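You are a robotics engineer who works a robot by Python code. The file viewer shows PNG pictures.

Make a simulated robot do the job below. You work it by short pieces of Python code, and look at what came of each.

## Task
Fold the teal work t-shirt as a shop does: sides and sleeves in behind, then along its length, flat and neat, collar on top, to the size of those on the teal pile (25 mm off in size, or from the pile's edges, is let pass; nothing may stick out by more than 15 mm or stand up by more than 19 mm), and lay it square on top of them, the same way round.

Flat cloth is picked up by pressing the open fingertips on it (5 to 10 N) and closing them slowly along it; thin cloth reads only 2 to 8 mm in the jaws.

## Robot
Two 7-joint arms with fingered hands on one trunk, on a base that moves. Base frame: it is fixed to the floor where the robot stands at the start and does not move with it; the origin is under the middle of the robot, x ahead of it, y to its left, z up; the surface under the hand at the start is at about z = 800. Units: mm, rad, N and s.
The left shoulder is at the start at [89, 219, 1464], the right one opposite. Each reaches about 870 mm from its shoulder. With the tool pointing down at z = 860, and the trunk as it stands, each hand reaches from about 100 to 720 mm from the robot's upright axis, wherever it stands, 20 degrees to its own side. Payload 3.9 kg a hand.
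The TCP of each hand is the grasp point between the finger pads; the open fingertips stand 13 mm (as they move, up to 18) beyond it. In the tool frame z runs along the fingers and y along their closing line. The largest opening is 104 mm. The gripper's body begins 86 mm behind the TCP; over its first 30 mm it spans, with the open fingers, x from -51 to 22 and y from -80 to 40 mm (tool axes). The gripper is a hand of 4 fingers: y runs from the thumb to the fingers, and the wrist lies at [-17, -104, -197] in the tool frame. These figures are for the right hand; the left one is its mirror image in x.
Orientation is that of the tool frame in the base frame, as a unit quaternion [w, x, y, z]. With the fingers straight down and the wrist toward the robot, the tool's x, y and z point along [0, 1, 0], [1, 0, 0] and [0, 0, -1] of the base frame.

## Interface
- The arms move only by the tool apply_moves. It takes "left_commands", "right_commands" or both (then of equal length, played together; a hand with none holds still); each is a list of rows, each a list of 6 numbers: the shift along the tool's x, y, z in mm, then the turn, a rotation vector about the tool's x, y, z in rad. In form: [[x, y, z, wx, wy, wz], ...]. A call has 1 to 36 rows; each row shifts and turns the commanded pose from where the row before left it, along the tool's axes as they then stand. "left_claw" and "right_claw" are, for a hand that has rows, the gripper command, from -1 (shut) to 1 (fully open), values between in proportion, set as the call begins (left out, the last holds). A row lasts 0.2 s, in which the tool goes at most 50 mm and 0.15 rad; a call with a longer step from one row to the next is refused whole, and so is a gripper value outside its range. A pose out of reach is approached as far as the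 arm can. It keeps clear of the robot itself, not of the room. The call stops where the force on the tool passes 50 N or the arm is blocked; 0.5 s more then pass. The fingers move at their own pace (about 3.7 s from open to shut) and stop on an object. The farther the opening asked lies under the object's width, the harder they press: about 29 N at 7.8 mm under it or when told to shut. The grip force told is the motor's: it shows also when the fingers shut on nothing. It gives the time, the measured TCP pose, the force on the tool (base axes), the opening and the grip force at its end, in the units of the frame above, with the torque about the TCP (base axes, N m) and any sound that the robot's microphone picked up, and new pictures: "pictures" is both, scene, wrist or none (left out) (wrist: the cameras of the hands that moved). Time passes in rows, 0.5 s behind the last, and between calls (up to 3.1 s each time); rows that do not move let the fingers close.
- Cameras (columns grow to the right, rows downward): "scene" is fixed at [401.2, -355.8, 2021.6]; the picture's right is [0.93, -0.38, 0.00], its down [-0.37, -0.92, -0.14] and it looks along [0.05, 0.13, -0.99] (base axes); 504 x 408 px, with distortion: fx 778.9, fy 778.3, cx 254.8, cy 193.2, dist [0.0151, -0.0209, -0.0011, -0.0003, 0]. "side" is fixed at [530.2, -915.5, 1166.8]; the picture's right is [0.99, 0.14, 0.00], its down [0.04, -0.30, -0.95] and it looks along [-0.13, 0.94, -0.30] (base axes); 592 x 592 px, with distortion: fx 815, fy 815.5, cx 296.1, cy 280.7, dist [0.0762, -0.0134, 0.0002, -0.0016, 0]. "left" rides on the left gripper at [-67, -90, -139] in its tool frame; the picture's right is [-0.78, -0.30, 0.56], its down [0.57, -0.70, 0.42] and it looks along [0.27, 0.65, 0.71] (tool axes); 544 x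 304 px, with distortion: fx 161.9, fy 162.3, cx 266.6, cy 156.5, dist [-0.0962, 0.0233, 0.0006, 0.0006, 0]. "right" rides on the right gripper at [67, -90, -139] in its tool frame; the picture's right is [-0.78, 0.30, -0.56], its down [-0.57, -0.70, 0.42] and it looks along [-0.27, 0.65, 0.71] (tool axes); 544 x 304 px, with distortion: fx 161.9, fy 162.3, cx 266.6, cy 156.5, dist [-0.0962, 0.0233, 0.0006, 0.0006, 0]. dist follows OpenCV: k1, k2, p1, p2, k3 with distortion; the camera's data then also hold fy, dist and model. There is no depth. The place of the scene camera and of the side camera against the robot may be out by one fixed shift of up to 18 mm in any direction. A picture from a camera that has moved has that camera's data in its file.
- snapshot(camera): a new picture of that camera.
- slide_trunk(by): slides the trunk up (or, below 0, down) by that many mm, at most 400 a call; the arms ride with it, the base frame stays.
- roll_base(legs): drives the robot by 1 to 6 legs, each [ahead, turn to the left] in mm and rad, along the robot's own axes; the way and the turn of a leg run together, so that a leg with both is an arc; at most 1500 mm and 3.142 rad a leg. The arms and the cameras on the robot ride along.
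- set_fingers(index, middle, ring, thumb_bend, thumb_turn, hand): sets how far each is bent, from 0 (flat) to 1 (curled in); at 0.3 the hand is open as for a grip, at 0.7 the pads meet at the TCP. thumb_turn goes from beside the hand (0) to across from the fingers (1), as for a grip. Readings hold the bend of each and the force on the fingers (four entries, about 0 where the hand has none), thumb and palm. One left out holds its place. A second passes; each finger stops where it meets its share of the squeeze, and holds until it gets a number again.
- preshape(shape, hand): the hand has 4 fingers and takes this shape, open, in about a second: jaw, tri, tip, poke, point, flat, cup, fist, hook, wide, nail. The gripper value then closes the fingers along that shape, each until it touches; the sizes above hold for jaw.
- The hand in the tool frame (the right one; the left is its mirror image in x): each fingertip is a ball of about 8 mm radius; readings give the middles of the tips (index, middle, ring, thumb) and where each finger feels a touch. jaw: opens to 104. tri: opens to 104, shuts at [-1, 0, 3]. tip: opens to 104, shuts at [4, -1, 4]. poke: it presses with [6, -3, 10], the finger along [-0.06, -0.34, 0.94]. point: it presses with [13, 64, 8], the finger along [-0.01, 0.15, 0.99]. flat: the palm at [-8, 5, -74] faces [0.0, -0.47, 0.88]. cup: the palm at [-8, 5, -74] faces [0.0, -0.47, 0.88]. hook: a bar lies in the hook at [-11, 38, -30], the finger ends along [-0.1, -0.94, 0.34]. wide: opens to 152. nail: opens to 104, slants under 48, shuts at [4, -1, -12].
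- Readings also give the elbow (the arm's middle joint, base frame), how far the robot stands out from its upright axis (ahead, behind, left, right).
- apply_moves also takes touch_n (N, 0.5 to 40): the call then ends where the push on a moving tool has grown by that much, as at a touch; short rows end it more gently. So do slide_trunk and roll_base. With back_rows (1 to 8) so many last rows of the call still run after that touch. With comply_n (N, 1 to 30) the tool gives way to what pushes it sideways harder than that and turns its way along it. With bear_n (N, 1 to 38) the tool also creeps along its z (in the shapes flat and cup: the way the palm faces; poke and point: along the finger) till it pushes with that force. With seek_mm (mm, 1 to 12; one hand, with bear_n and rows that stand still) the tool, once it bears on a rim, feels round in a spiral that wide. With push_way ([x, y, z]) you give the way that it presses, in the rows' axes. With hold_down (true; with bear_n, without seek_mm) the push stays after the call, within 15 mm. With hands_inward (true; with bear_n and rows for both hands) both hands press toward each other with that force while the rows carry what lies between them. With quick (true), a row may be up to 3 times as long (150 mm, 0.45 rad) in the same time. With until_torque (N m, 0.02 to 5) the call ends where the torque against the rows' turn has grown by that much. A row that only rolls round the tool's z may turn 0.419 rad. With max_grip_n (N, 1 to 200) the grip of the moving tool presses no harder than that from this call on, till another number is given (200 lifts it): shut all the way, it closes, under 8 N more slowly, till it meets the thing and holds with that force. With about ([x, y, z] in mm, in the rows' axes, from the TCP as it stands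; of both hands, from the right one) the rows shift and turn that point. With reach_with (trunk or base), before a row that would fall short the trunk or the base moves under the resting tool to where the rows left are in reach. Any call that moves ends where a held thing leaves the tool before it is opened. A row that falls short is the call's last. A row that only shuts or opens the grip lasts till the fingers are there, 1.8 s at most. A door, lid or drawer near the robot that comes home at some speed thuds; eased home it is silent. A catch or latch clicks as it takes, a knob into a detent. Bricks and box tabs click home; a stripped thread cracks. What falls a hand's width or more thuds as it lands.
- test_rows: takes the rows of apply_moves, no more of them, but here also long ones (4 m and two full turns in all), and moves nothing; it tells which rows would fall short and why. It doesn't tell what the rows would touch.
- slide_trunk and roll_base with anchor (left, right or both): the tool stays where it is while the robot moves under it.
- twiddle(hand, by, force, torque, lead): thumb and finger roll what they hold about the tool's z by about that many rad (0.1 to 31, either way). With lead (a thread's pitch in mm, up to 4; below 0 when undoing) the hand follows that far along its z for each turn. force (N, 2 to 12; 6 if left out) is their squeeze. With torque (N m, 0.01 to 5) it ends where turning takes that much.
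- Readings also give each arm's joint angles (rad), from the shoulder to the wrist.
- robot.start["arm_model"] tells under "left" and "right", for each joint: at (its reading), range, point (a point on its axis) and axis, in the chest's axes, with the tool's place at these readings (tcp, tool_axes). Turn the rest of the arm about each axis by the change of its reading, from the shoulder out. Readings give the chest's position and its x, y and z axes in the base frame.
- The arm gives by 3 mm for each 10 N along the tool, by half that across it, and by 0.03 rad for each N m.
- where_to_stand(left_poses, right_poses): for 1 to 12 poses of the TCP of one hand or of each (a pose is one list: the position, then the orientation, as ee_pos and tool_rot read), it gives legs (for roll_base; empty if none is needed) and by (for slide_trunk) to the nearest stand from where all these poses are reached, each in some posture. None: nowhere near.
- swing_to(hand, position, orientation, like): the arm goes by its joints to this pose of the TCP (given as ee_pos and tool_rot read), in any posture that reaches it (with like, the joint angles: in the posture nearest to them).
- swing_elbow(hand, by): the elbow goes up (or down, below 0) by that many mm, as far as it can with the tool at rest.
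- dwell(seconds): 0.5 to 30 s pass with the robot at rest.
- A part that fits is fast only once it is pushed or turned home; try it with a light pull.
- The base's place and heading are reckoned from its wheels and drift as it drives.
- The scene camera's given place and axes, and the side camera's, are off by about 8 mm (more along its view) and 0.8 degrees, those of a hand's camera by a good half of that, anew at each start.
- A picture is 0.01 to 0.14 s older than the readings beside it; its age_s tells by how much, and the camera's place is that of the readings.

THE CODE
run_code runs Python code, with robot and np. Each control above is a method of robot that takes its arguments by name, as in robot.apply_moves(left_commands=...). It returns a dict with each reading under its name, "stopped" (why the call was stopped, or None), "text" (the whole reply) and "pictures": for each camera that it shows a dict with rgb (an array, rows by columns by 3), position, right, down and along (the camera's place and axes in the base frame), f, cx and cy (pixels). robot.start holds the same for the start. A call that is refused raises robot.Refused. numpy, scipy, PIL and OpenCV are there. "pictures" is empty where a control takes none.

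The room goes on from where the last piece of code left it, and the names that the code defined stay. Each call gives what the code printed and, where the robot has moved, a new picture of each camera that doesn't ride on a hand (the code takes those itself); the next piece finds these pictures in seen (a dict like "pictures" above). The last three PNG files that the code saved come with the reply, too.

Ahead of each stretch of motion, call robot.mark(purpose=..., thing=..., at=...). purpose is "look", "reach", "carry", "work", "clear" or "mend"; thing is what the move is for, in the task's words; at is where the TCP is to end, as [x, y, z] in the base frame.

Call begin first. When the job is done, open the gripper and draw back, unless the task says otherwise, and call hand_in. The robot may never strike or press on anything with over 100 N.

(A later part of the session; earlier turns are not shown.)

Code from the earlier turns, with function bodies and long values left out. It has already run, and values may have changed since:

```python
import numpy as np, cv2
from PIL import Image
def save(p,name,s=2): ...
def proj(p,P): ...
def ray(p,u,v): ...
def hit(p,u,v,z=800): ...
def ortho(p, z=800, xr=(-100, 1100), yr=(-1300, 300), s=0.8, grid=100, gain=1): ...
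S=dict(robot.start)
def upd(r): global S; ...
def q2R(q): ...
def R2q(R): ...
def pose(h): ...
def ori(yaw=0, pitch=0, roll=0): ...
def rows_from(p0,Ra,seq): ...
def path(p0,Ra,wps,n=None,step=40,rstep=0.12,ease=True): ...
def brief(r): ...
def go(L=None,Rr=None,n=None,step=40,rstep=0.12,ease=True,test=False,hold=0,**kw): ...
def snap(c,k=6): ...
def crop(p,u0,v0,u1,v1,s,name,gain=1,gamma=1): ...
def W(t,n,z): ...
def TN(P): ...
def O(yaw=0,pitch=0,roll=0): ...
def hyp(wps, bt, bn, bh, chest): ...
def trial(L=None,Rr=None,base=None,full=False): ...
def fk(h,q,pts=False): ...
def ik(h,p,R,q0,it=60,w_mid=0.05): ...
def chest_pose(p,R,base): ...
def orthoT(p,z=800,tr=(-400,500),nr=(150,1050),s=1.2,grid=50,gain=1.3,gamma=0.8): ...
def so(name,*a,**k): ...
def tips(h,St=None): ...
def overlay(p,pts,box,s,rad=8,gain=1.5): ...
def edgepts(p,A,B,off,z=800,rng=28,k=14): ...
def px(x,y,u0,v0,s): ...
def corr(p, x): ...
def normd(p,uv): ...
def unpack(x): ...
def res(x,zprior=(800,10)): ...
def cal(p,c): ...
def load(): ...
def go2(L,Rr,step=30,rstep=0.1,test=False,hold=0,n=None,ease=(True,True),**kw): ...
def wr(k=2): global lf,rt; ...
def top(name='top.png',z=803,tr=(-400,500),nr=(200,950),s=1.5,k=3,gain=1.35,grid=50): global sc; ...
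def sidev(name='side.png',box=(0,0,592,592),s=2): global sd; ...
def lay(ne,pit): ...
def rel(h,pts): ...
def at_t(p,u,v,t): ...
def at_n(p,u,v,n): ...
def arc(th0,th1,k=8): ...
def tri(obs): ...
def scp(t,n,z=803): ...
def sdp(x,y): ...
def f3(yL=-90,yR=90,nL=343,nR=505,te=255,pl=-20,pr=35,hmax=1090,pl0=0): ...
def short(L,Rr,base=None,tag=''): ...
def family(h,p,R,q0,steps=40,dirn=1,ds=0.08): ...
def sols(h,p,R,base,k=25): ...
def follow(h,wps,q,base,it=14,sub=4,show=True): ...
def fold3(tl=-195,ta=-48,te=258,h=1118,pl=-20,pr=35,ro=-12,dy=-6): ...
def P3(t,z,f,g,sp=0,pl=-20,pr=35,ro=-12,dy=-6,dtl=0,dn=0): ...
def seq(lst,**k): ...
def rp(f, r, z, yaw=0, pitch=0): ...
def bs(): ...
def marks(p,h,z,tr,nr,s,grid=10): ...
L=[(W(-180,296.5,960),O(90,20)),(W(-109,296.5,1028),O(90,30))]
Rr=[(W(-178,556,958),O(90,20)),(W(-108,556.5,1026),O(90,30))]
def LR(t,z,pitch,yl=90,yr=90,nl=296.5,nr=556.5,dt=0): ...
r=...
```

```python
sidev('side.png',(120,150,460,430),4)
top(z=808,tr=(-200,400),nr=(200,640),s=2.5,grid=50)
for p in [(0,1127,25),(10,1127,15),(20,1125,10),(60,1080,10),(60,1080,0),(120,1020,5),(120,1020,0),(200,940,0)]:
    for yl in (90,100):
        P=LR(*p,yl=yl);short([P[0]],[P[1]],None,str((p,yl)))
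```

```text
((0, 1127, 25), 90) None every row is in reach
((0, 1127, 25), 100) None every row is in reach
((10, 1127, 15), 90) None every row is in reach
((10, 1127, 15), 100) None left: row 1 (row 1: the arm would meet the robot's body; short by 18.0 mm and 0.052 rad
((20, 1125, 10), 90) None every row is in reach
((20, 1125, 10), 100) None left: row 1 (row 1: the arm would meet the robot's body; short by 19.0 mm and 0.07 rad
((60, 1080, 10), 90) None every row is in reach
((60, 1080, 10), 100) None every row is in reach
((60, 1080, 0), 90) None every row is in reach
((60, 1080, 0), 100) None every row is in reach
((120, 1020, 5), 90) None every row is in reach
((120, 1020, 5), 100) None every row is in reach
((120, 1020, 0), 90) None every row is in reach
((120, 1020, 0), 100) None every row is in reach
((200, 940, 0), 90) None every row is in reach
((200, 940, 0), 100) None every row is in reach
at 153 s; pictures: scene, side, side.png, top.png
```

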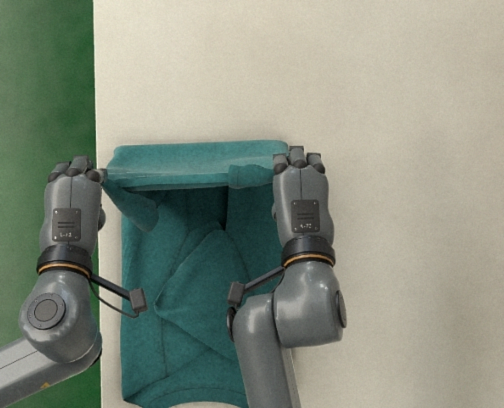

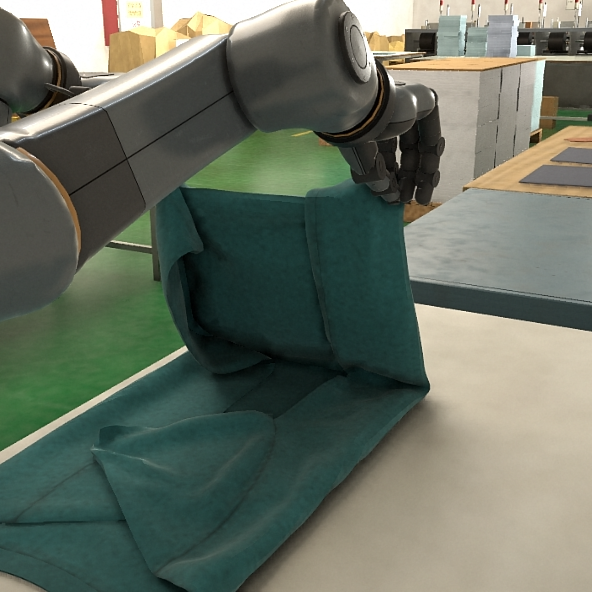

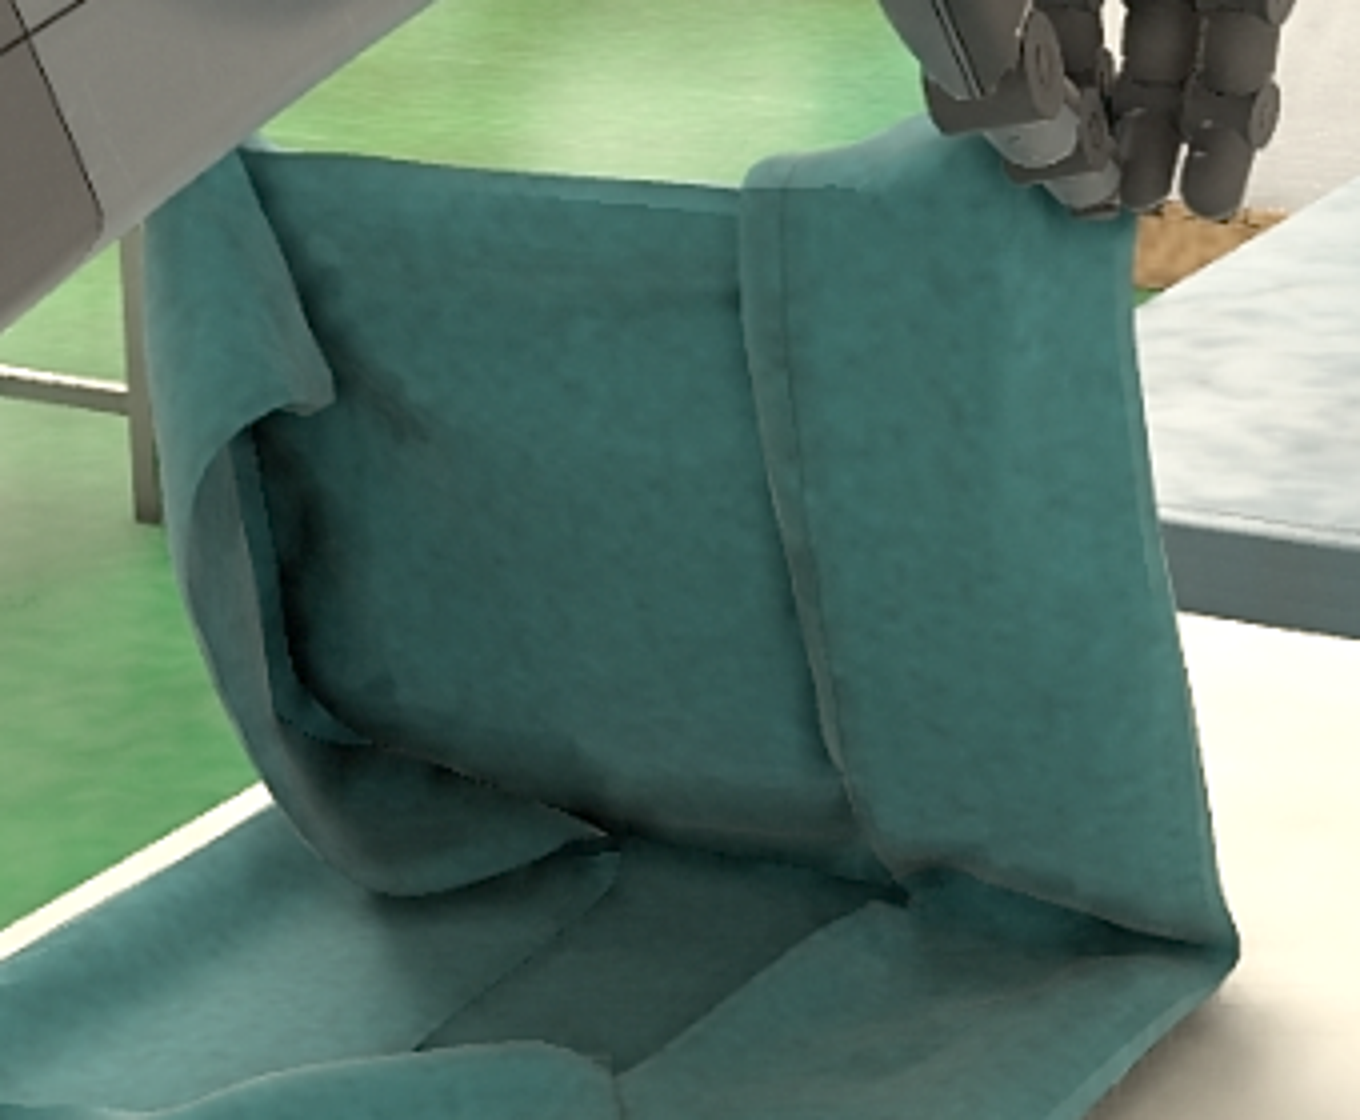

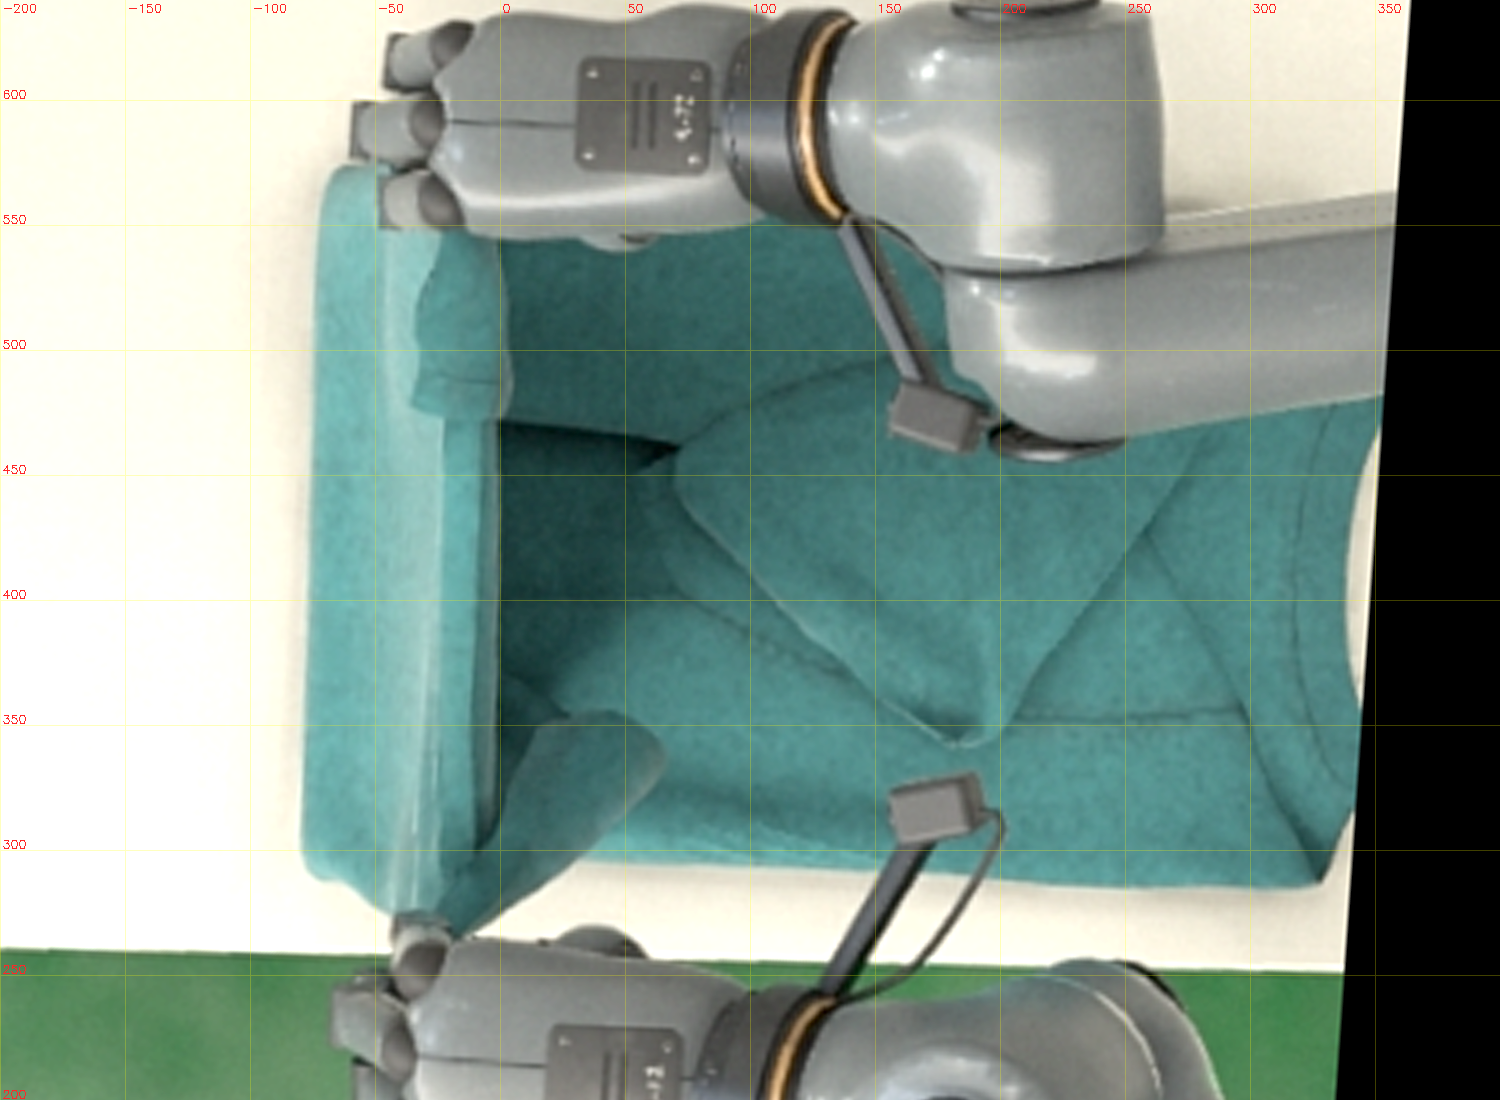

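```python
robot.mark(purpose='work',thing='teal t-shirt: fold along its length',at=list(W(22,297,1118)))
P=[LR(8,1085,20),LR(24,1118,10)]
r=go2([p[0] for p in P],[p[1] for p in P],step=18,test=True)
if 'every row' in r['text']:
    r=go2([p[0] for p in P],[p[1] for p in P],step=18)
    wr();sidev('side.png',(100,30,460,460),3);top(z=808,tr=(-200,400),nr=(200,640),s=2,grid=50)
```

```text
8 every row is in reach
rows 8 stopped None t 155.7
left TN [  24.3  296.9 1117.4] F [0.  0.  0.3] M [-22.7 -37.4  13.7] cop y None cop x None tips z [1114.2 1113.  1116.7 1113.4] w 0.0 [0.0, 0.0, 0.0, 0.0, 0.1, 0.1]
right TN [  24.   556.8 1117.6] F [ 0.3 -0.1  0.7] M [-63.3  -0.7   9.9] cop y None cop x None tips z [1114.4 1117.3 1116.8 1117.4] w 0.0 [0.0, 0.1, 0.0, 0.0, 0.0, 0.0]
at 156 s; pictures: scene, side, wrists.png, side.png, top.png
```

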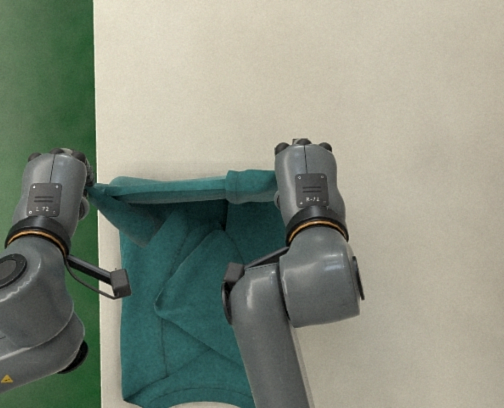

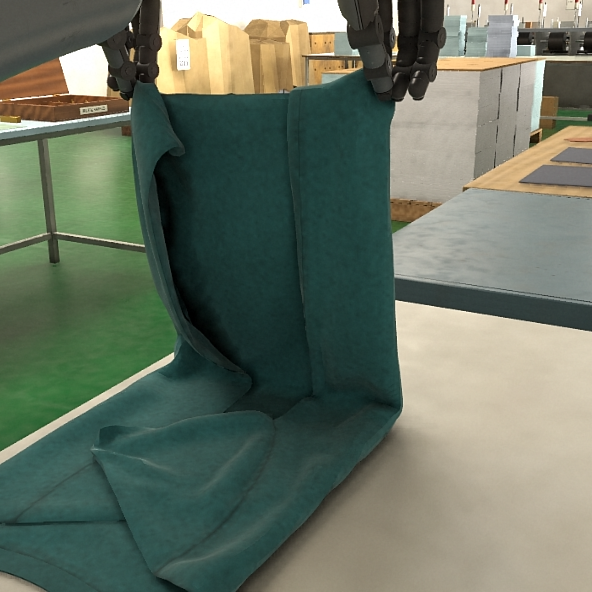

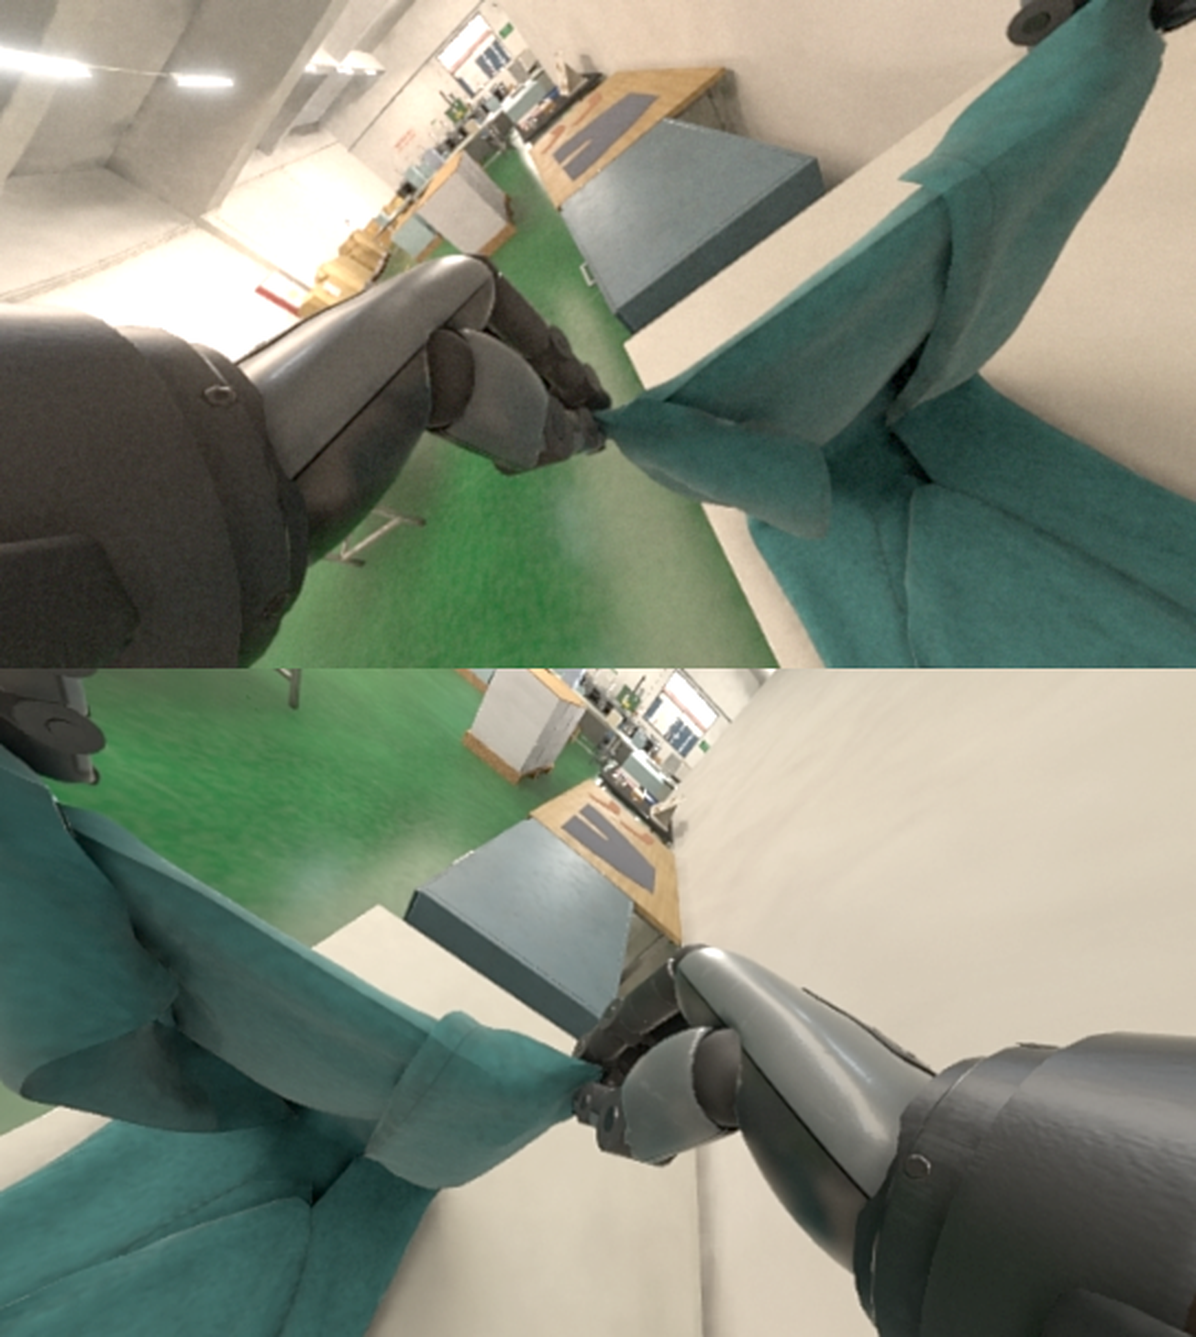

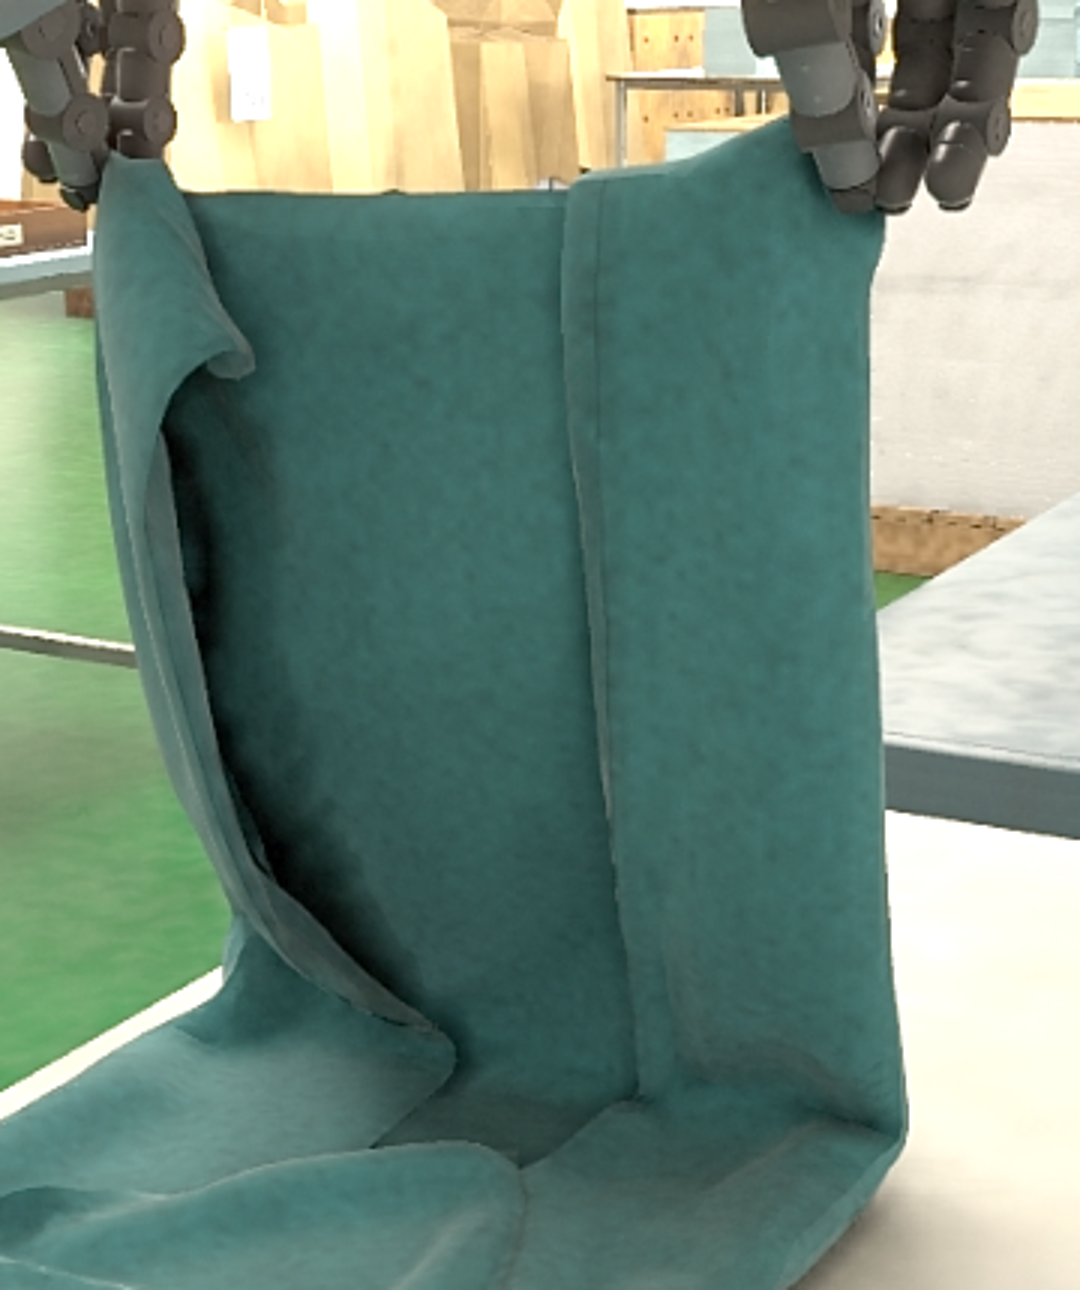

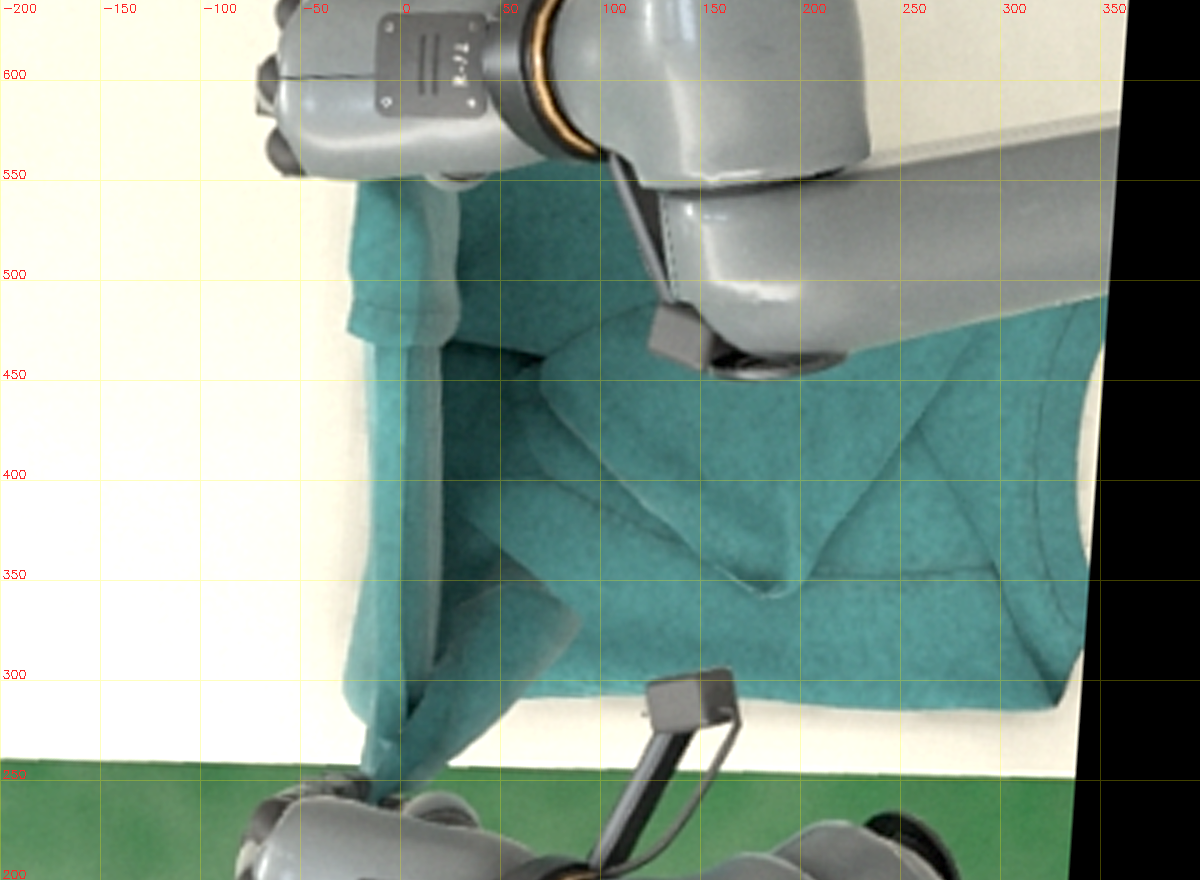

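```python
robot.mark(purpose='work',thing='teal t-shirt: fold along its length',at=list(W(190,297,945)))
P=[LR(100,1038,8,yl=96),LR(190,945,8,yl=100)]
r=go2([p[0] for p in P],[p[1] for p in P],step=22,test=True)
if 'every row' in r['text']:
    r=go2([p[0] for p in P],[p[1] for p in P],step=22)
    wr();sidev('side.png',(0,230,460,592),3);top(z=808,tr=(-200,400),nr=(200,640),s=2,grid=50)
```

```text
13 every row is in reach
rows 13 stopped None t 159.1
left TN [190.5 295.1 946.4] F [0.  0.1 0.3] M [-28.1 -49.6  23.4] cop y None cop x None tips z [943.  941.8 945.8 942.9] w 0.0 [0.0, 0.0, 0.0, 0.0, 0.0, 0.0]
right TN [190.  556.6 945.6] F [ 0.8 -0.   0.5] M [-57.7 -48.3  33.7] cop y None cop x None tips z [942.  942.7 944.8 945.5] w 0.0 [0.0, 0.1, 0.0, 0.1, 0.0, 0.1]
at 160 s; pictures: scene, side, wrists.png, side.png, top.png
```

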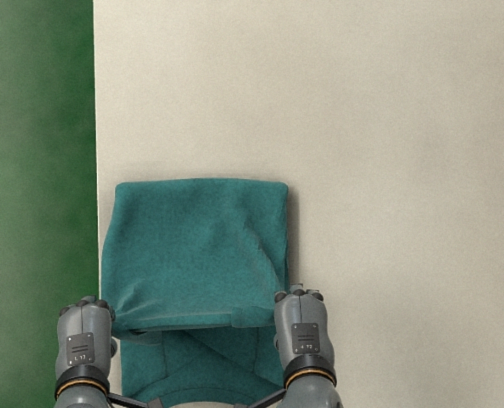

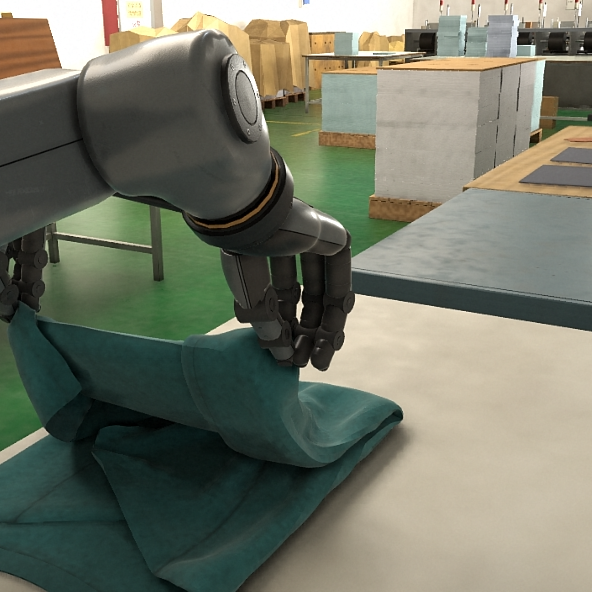

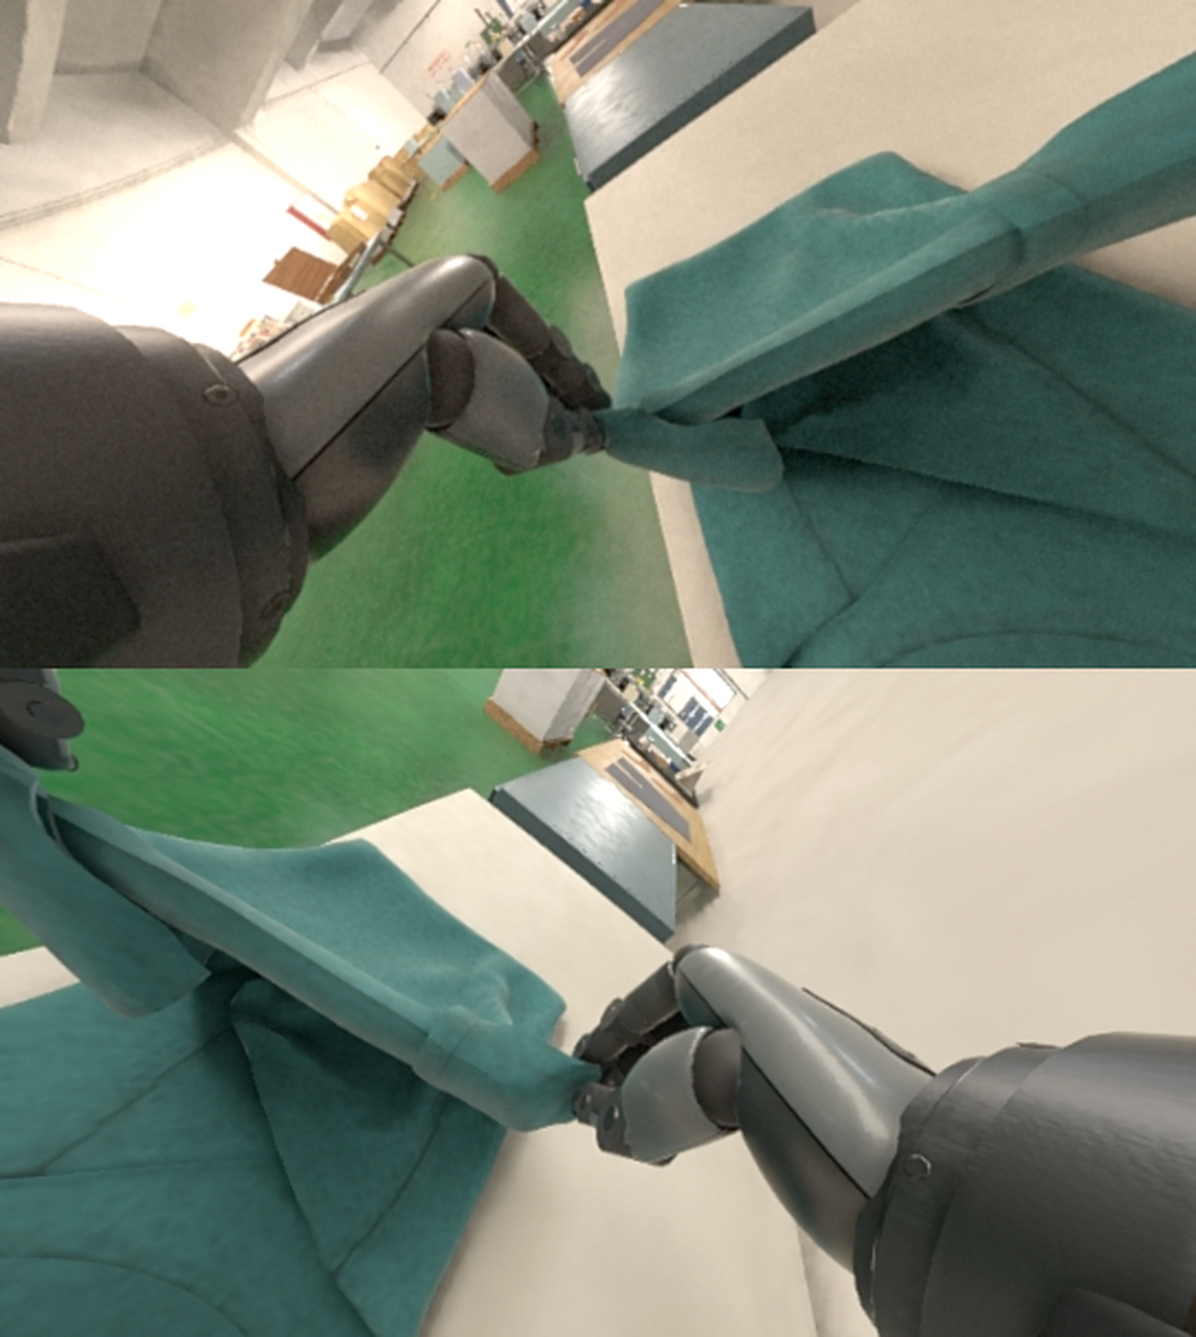

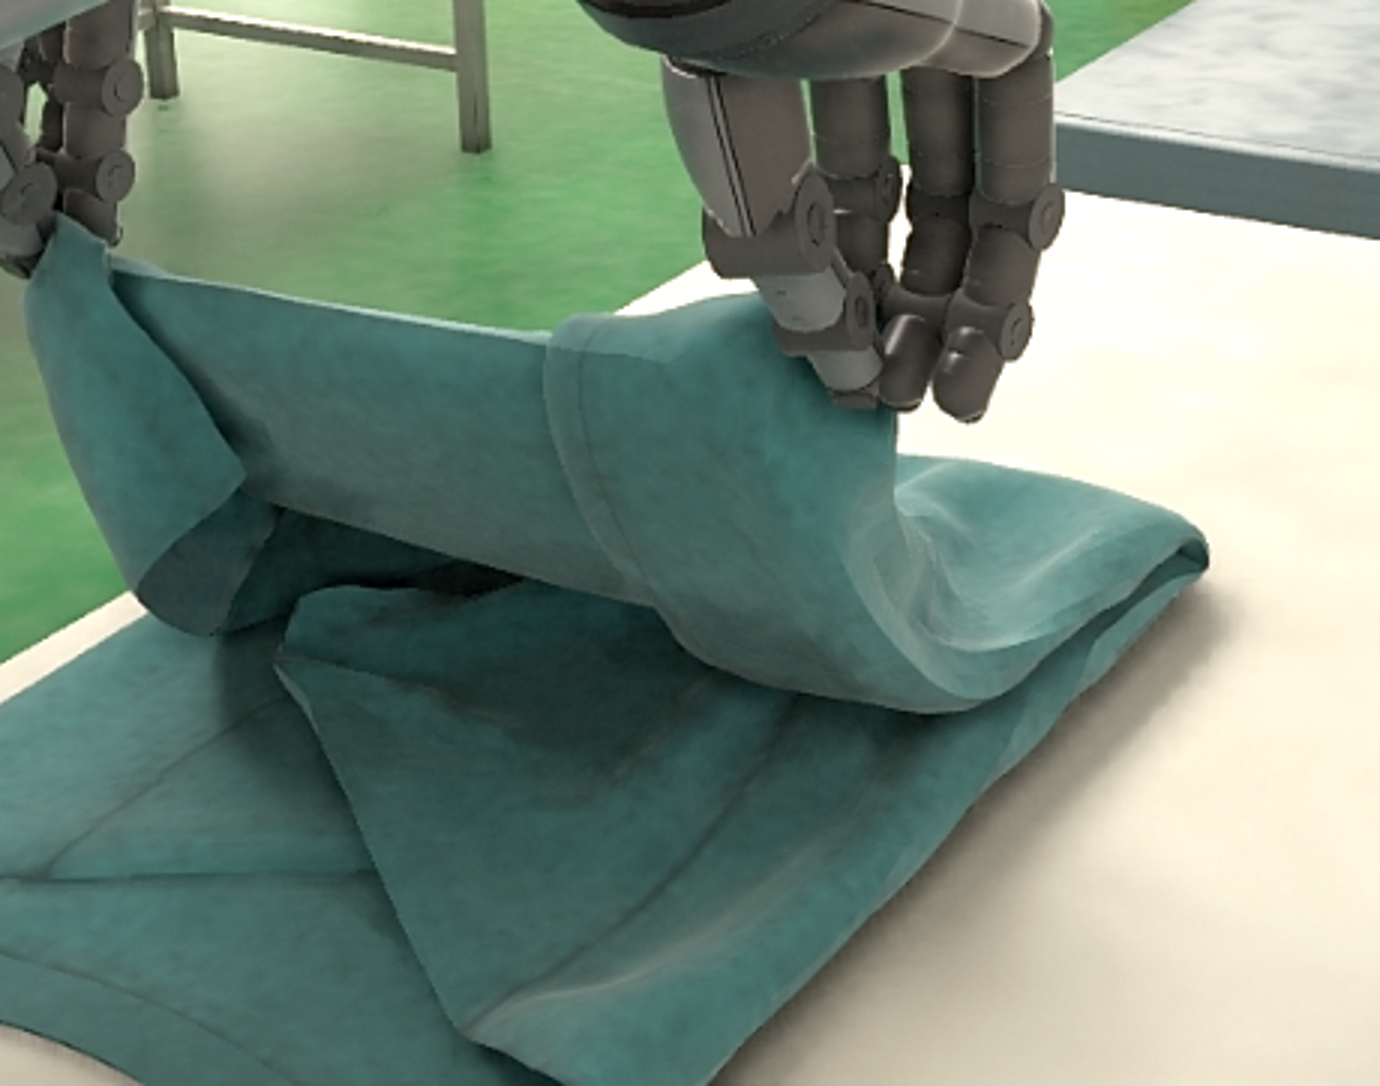

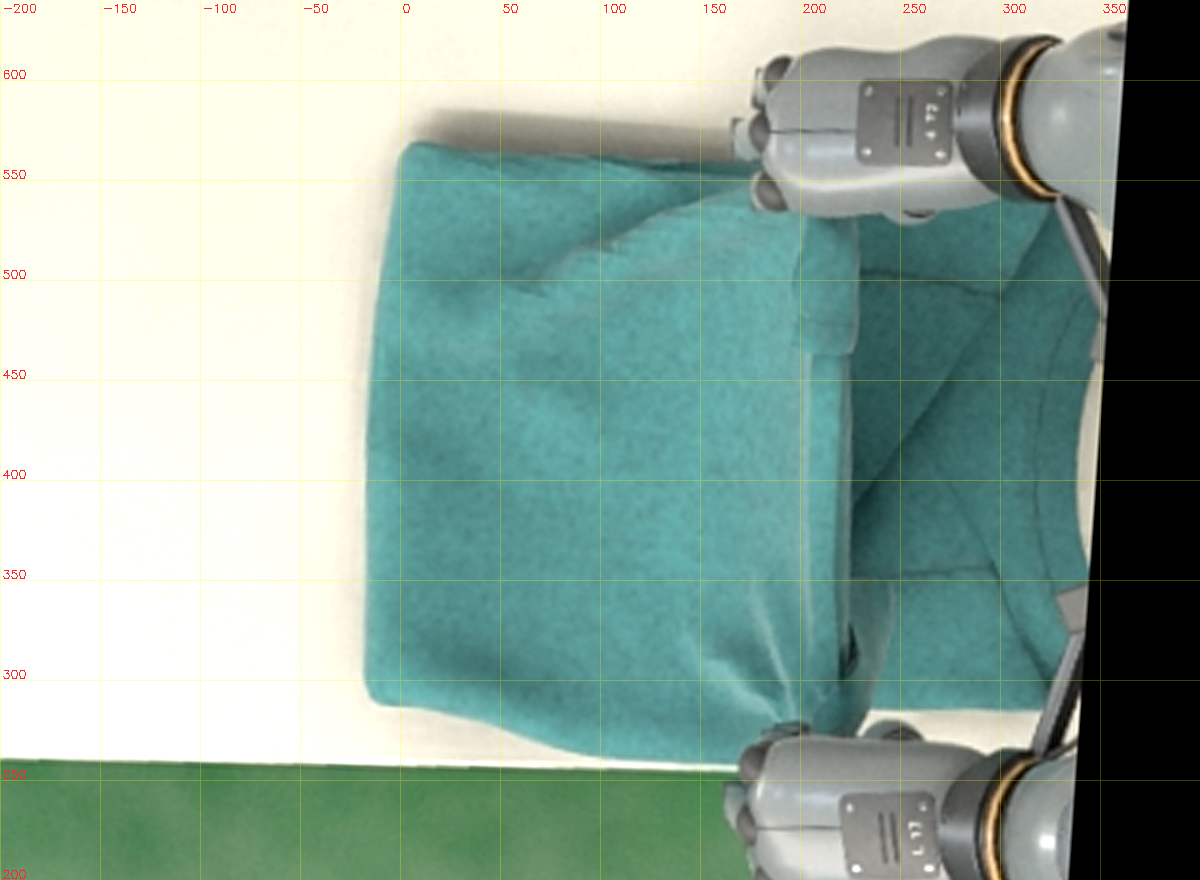

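```python
a=orthoT(lf,810,(150,400),(240,440),3,grid=20);b=orthoT(rt,810,(150,400),(420,620),3,grid=20)
Image.fromarray(np.hstack([a,b])).save('o.png')
print(TN(sc['position']),TN(lf['position']),TN(rt['position']))
a=orthoT(sc,945,(100,350),(240,440),3,grid=20);b=orthoT(sc,945,(100,350),(420,620),3,grid=20)
Image.fromarray(np.hstack([a,b])).save('o2.png')
for h in('left','right'):
    print(h,[TN(x) for x in tips(h)])
```

```text
[ 206.   500.5 2065.2] [ 285.5  379.2 1074.3] [ 296.5  488.  1078.4]
left [array([185.8, 301.8, 943. ]), array([187.1, 282.8, 941.8]), array([196.3, 266.8, 945.8]), array([200.7, 293.4, 942.9])]
right [array([178.2, 548.7, 942. ]), array([186.1, 568.6, 942.7]), array([189.1, 584.7, 944.8]), array([191.6, 558.2, 945.5])]
at 160 s; pictures: o.png, o2.png
```

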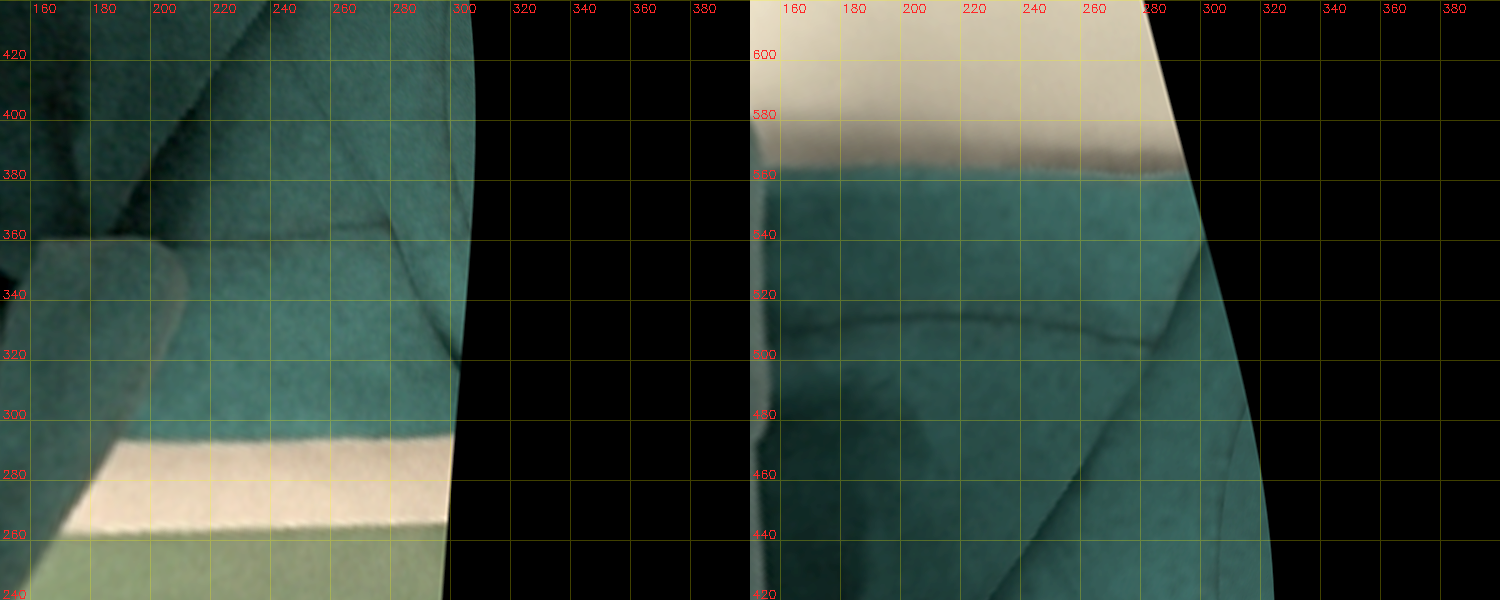

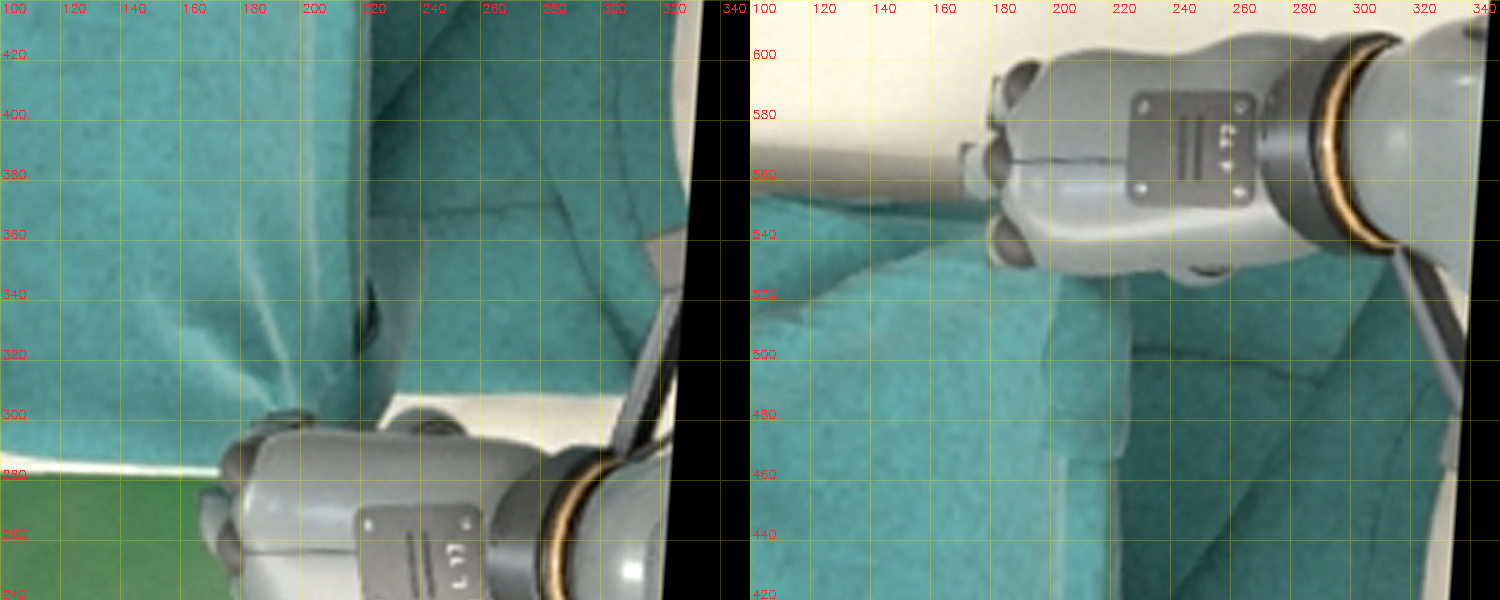

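```python
robot.mark(purpose='work',thing='teal t-shirt: fold along its length',at=list(W(302,299,838)))
P=[LR(250,885,18,yl=97,nl=298,nr=557),LR(290,846,29,yl=92,nl=299,nr=557,dt=-1),LR(302,838,32,yl=90,nl=299,nr=557,dt=-2)]
r=go2([p[0] for p in P],[p[1] for p in P],step=18,test=True)
if 'every row' in r['text']:
    r=go2([p[0] for p in P],[p[1] for p in P],step=18)
    wr();sidev('side.png',(0,300,460,592),3);top(z=822,tr=(-100,400),nr=(200,640),s=2.4,grid=50)
```

```text
11 every row is in reach
rows 11 stopped None t 162.2
left TN [302.9 299.2 838. ] F [-0.2  0.5 -0.1] M [-16.  -13.2  -8.3] cop y None cop x None tips z [836.4 836.1 837.1 830.8] w 0.0 [0.0, 0.1, 0.1, 0.0, 0.0, 0.1]
right TN [300.2 556.2 837.6] F [0.7 0.  0.3] M [-95.3 -56.9  35.8] cop y None cop x None tips z [839.1 836.6 837.4 836.8] w 0.0 [0.0, 0.0, 0.0, 0.0, 0.1, 0.1]
at 163 s; pictures: scene, side, wrists.png, side.png, top.png
```

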